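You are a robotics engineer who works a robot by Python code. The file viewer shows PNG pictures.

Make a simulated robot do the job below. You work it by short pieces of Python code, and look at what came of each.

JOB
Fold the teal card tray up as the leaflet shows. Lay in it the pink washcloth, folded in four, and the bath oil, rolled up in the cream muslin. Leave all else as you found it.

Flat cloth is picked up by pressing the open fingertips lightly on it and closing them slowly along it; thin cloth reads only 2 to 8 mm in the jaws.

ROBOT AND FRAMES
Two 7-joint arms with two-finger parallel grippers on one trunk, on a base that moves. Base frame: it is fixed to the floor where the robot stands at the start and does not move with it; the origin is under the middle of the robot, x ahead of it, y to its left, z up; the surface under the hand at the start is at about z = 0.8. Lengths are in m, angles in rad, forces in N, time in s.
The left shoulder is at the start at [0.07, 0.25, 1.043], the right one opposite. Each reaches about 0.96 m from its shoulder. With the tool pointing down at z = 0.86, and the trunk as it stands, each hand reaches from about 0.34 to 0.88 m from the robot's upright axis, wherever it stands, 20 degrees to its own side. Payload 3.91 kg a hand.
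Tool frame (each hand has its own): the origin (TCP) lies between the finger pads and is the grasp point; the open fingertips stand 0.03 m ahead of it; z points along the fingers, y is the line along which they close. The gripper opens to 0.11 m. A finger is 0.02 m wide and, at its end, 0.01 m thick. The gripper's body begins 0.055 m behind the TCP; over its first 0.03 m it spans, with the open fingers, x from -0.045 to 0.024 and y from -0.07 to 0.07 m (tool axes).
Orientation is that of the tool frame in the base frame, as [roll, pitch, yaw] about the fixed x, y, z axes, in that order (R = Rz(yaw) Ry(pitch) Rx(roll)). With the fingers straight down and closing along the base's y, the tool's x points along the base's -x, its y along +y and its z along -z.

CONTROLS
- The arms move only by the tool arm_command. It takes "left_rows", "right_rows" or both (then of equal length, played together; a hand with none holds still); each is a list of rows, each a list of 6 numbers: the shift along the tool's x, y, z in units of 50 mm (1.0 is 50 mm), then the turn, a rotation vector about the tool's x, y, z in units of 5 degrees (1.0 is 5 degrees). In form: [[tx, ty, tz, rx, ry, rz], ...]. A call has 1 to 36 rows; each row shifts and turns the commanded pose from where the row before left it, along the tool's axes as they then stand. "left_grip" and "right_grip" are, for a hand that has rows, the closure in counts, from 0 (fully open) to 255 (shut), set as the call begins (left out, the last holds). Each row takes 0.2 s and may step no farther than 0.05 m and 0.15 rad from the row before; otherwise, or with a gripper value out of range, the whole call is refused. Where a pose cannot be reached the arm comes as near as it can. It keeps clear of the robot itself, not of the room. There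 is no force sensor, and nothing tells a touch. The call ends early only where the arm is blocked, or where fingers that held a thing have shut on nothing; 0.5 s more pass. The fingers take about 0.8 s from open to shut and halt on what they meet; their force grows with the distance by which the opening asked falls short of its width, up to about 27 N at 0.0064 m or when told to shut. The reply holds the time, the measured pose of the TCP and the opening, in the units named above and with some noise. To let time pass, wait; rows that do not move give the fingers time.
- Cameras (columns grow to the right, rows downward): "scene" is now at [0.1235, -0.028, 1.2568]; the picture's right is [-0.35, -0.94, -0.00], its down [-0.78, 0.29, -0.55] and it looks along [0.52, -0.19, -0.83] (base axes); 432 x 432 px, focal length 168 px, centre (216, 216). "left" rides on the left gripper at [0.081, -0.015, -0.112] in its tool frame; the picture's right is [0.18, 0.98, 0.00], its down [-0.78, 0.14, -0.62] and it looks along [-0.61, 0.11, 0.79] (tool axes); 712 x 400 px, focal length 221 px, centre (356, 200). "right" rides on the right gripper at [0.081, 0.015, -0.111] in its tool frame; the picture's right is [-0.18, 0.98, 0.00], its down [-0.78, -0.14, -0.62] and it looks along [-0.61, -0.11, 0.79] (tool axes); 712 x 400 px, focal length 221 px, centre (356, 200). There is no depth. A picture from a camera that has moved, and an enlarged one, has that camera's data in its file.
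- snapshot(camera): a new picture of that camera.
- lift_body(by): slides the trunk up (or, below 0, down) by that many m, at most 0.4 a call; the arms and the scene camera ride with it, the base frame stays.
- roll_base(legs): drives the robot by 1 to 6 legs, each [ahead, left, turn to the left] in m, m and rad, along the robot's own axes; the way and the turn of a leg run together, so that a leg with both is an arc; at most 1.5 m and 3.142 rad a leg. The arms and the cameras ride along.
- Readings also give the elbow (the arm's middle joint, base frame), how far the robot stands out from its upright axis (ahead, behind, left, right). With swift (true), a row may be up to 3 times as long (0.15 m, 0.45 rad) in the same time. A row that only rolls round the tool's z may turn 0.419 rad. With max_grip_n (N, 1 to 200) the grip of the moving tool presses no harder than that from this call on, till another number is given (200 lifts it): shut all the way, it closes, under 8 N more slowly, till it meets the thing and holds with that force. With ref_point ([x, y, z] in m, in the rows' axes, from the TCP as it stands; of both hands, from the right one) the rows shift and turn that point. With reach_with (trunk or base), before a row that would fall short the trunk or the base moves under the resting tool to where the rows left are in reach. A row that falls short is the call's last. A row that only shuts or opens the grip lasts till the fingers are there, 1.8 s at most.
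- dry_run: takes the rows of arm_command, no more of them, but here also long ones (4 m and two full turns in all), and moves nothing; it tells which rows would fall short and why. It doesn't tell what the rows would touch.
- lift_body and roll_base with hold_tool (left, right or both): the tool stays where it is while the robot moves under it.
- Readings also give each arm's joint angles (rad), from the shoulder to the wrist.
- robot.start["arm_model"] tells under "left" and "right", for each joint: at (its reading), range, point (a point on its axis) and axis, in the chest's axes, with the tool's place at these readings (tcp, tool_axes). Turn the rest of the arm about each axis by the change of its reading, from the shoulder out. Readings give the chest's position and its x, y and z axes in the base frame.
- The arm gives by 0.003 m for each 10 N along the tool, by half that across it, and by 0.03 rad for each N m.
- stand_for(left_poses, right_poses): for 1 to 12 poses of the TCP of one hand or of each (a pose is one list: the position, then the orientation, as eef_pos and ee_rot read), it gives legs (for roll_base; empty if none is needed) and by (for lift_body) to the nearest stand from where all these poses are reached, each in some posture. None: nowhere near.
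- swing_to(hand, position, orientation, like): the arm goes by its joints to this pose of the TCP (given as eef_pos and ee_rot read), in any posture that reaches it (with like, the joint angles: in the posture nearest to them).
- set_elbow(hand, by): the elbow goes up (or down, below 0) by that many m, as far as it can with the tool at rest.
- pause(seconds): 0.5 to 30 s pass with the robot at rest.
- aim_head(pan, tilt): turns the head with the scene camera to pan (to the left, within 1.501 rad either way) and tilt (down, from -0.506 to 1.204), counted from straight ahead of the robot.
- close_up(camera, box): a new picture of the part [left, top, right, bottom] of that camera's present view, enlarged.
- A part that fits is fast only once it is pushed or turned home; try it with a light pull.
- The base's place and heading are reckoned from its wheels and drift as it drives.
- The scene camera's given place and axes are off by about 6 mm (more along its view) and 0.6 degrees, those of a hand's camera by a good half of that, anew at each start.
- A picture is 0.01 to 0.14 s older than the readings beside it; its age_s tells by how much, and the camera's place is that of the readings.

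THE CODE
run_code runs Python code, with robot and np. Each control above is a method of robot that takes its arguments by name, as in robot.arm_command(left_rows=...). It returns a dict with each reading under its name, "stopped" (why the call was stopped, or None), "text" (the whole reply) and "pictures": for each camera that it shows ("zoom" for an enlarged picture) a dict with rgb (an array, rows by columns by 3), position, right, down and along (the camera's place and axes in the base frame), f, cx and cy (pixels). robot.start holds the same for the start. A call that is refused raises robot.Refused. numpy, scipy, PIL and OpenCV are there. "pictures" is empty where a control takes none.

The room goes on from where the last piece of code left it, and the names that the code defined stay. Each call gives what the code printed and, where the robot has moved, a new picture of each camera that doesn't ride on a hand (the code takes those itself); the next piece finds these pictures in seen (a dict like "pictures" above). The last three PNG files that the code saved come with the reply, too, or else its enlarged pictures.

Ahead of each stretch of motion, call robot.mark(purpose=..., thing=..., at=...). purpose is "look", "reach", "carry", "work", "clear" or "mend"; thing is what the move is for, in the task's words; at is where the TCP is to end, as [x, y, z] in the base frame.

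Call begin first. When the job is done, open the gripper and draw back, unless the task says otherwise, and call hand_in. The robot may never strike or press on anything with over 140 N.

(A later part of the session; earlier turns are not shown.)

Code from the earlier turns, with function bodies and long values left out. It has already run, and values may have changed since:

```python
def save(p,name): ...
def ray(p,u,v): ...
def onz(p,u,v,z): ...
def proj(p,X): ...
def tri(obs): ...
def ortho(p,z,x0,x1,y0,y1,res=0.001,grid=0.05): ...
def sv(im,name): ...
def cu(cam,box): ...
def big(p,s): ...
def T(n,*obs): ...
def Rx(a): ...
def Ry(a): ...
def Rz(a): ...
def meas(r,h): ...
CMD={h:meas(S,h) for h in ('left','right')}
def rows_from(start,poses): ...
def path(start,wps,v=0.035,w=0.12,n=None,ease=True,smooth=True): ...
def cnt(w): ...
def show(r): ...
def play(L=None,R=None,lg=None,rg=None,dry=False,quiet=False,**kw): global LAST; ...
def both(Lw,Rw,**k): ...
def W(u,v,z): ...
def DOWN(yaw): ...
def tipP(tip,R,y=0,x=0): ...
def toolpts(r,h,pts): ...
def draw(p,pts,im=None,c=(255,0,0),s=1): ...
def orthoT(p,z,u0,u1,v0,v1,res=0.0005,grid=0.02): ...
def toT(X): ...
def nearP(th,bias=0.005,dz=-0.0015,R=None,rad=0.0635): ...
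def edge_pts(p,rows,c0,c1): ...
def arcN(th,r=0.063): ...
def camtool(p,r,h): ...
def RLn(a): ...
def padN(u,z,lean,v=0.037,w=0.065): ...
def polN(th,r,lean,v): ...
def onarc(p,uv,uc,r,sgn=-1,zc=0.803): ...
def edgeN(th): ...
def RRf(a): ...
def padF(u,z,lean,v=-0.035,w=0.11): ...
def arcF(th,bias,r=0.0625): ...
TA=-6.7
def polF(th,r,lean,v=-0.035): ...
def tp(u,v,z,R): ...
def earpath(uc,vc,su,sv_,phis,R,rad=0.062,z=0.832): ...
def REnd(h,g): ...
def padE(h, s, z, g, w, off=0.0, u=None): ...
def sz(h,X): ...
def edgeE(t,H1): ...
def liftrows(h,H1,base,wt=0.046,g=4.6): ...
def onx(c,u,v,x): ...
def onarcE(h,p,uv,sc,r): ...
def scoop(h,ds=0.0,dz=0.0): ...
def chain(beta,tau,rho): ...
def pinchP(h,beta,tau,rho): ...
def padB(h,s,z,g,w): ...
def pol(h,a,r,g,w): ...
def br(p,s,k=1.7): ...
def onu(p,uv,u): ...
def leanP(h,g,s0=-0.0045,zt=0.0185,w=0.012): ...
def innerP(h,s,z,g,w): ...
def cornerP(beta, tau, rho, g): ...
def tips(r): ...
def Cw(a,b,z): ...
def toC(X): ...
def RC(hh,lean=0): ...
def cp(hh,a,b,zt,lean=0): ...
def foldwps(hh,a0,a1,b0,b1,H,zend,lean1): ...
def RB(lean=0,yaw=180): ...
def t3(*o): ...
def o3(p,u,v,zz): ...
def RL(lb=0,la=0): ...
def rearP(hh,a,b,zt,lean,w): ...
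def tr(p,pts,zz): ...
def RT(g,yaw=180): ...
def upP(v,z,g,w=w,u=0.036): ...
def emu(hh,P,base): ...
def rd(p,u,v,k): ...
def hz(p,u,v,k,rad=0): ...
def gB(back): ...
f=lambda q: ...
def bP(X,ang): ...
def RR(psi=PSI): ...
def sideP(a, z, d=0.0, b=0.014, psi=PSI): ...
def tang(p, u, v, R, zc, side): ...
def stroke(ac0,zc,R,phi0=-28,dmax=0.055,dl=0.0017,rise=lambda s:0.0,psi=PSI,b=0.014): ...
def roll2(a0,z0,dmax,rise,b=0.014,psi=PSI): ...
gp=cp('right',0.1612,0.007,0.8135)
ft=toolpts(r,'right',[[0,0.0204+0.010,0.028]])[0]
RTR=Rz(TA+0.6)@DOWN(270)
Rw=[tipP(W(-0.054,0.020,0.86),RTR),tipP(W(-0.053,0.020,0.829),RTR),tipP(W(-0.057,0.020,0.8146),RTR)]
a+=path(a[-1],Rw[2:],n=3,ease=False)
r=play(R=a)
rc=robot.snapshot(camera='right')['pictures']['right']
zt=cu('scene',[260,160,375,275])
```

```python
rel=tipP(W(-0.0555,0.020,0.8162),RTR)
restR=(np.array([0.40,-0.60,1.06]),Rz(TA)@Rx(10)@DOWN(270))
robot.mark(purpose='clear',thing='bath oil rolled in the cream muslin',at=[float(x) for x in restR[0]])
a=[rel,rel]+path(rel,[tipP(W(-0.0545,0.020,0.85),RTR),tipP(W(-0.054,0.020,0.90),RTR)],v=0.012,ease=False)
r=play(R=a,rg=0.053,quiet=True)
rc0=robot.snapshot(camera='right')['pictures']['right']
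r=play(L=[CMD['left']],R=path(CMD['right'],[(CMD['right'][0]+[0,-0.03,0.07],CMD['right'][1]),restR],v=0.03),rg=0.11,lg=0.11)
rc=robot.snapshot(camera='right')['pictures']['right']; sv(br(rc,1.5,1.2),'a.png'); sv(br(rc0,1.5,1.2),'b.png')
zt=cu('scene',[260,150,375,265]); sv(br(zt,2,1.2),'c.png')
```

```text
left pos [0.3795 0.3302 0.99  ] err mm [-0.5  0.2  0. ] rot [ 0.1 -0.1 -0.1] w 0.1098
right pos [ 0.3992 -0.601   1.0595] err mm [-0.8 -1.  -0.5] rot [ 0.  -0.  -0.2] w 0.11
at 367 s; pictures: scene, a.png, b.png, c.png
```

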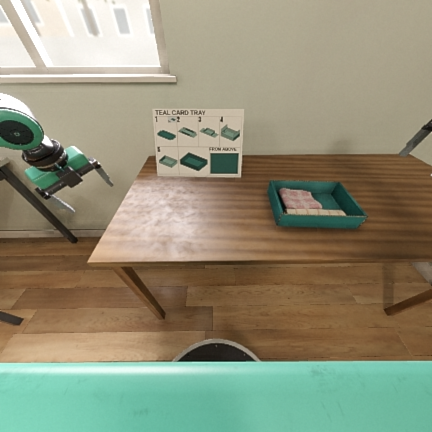

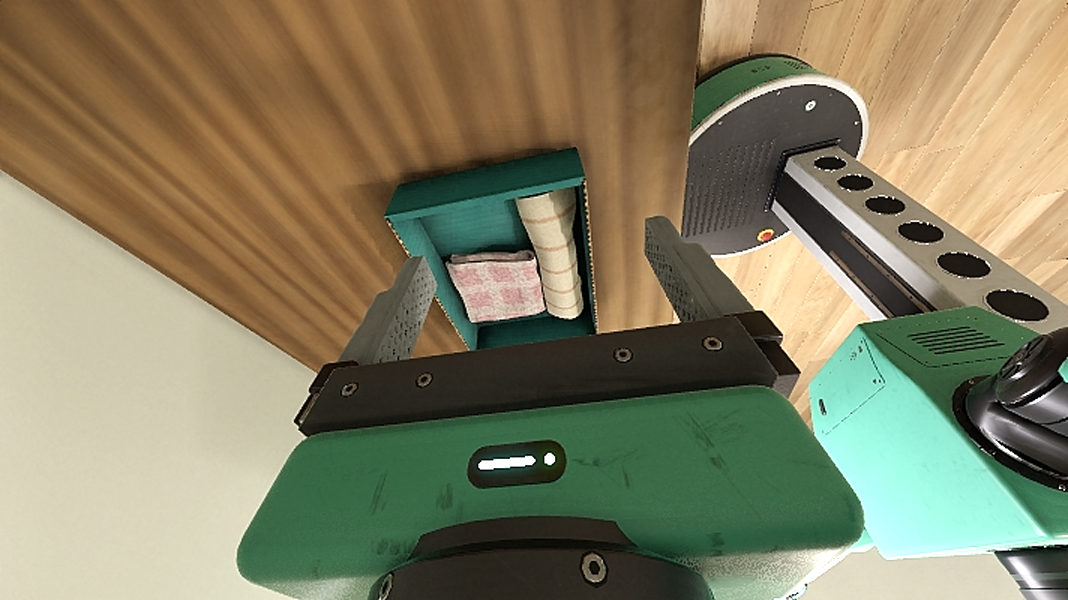

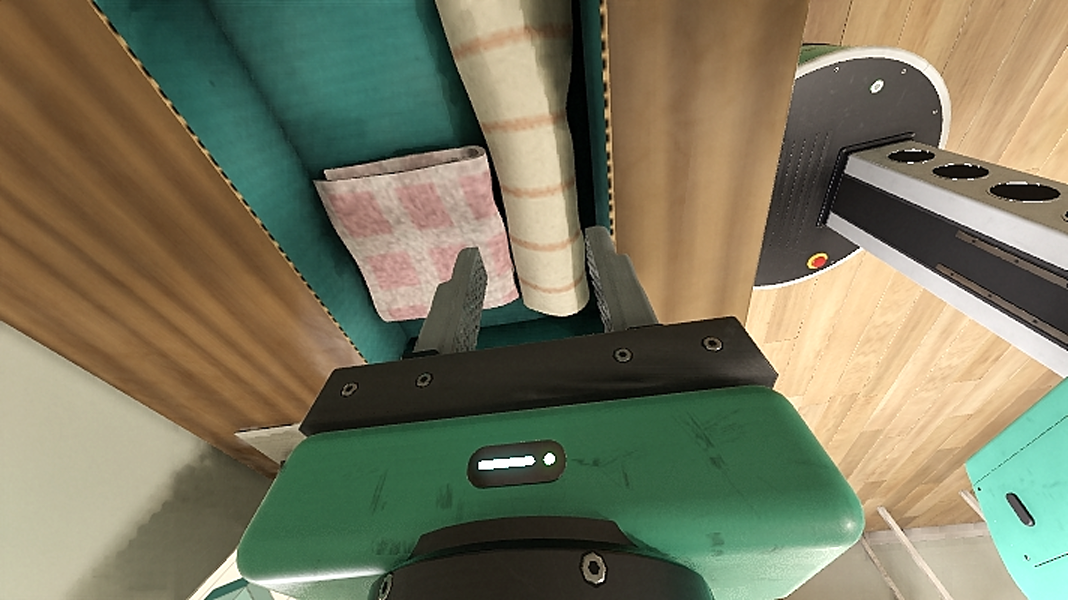

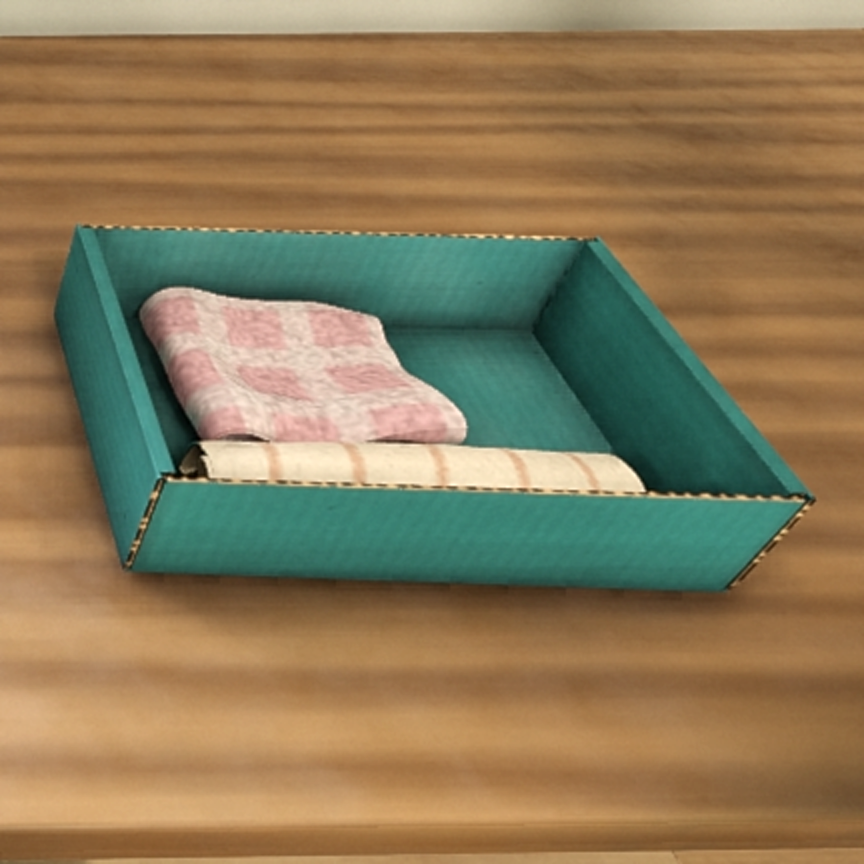

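```python
r=robot.pause(seconds=3)
zr=cu('right',[245,90,415,240]); sv(br(zr,1.8,1.7),'a.png')
zt=cu('scene',[315,175,372,232]); sv(br(zt,2,2.0),'b.png')
im=orthoT(zr,0.82,-0.12,0.13,-0.15,0.17,res=0.0004); sv(np.clip(im*1.5,0,255).astype(np.uint8),'c.png')
print('leaflet',[np.round(onz(robot.snapshot(camera='scene')['pictures']['scene'],u,v,0.801),3) for u,v in [(157.5,177),(242,178)]])
```

```text
leaflet [array([0.735, 0.253, 0.801]), array([ 0.705, -0.171,  0.801])]
at 370 s; pictures: scene, a.png, b.png, c.png
```

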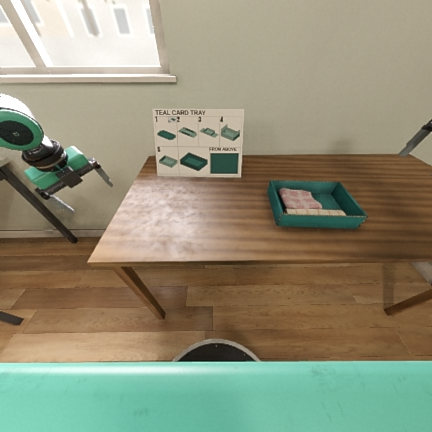

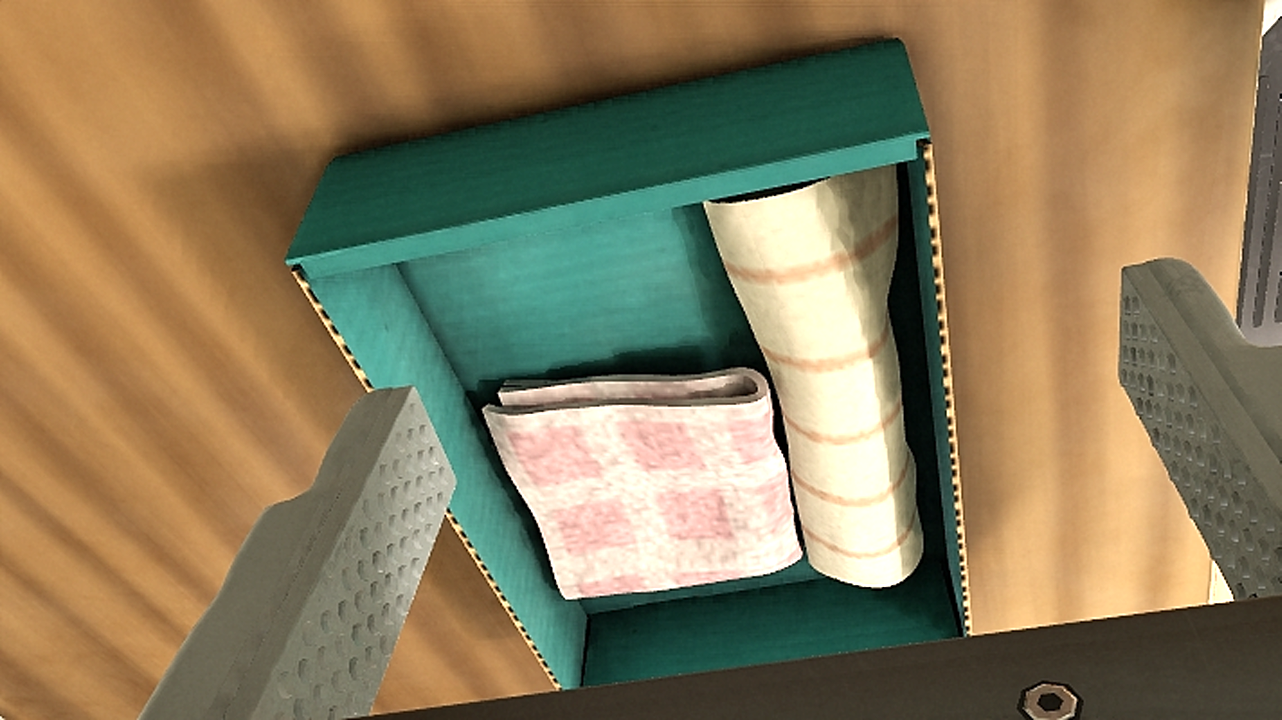

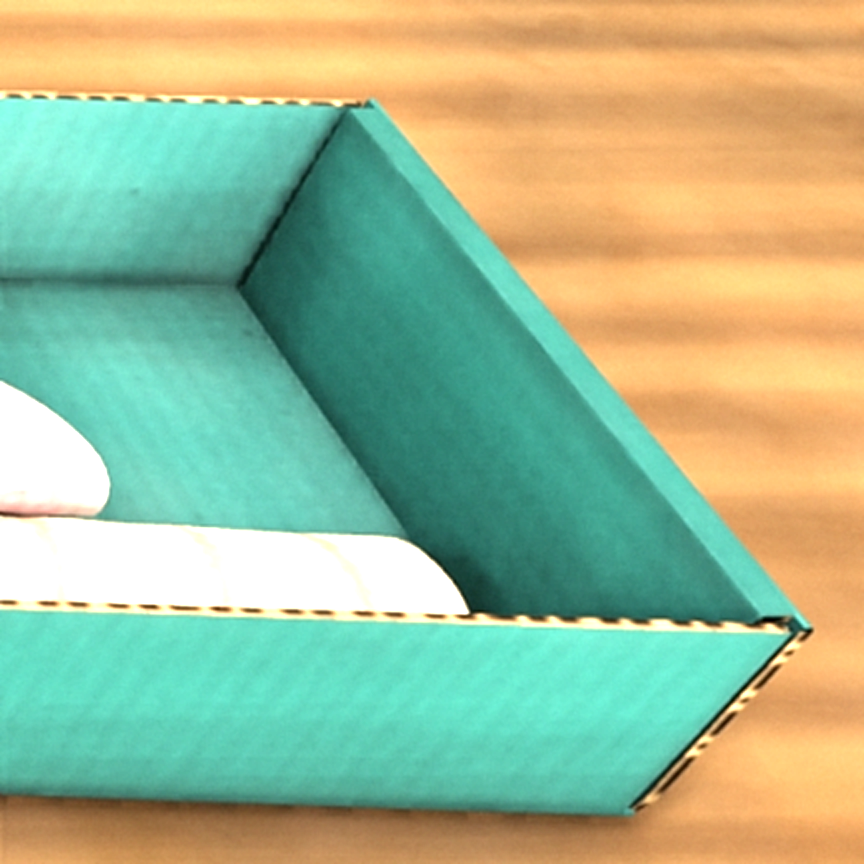

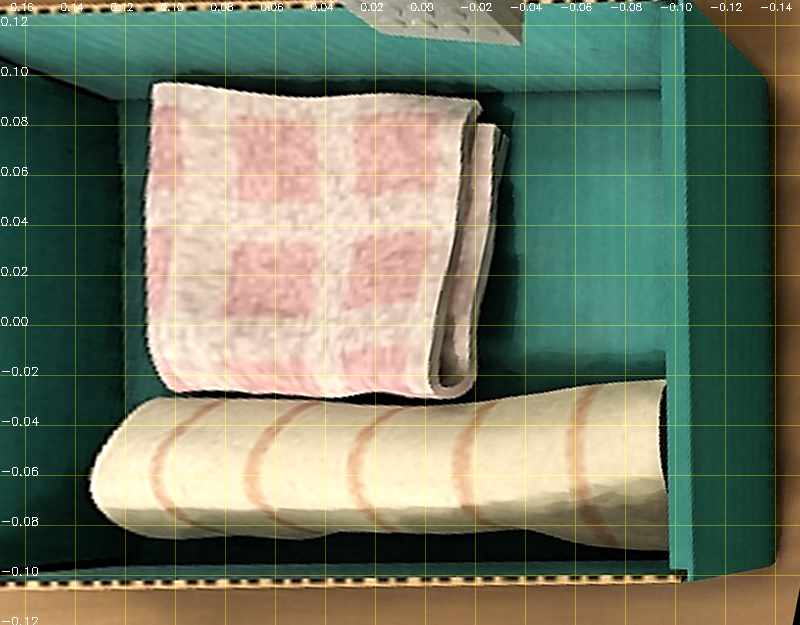

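Request:
hand_in()

```text
Handed in.
```

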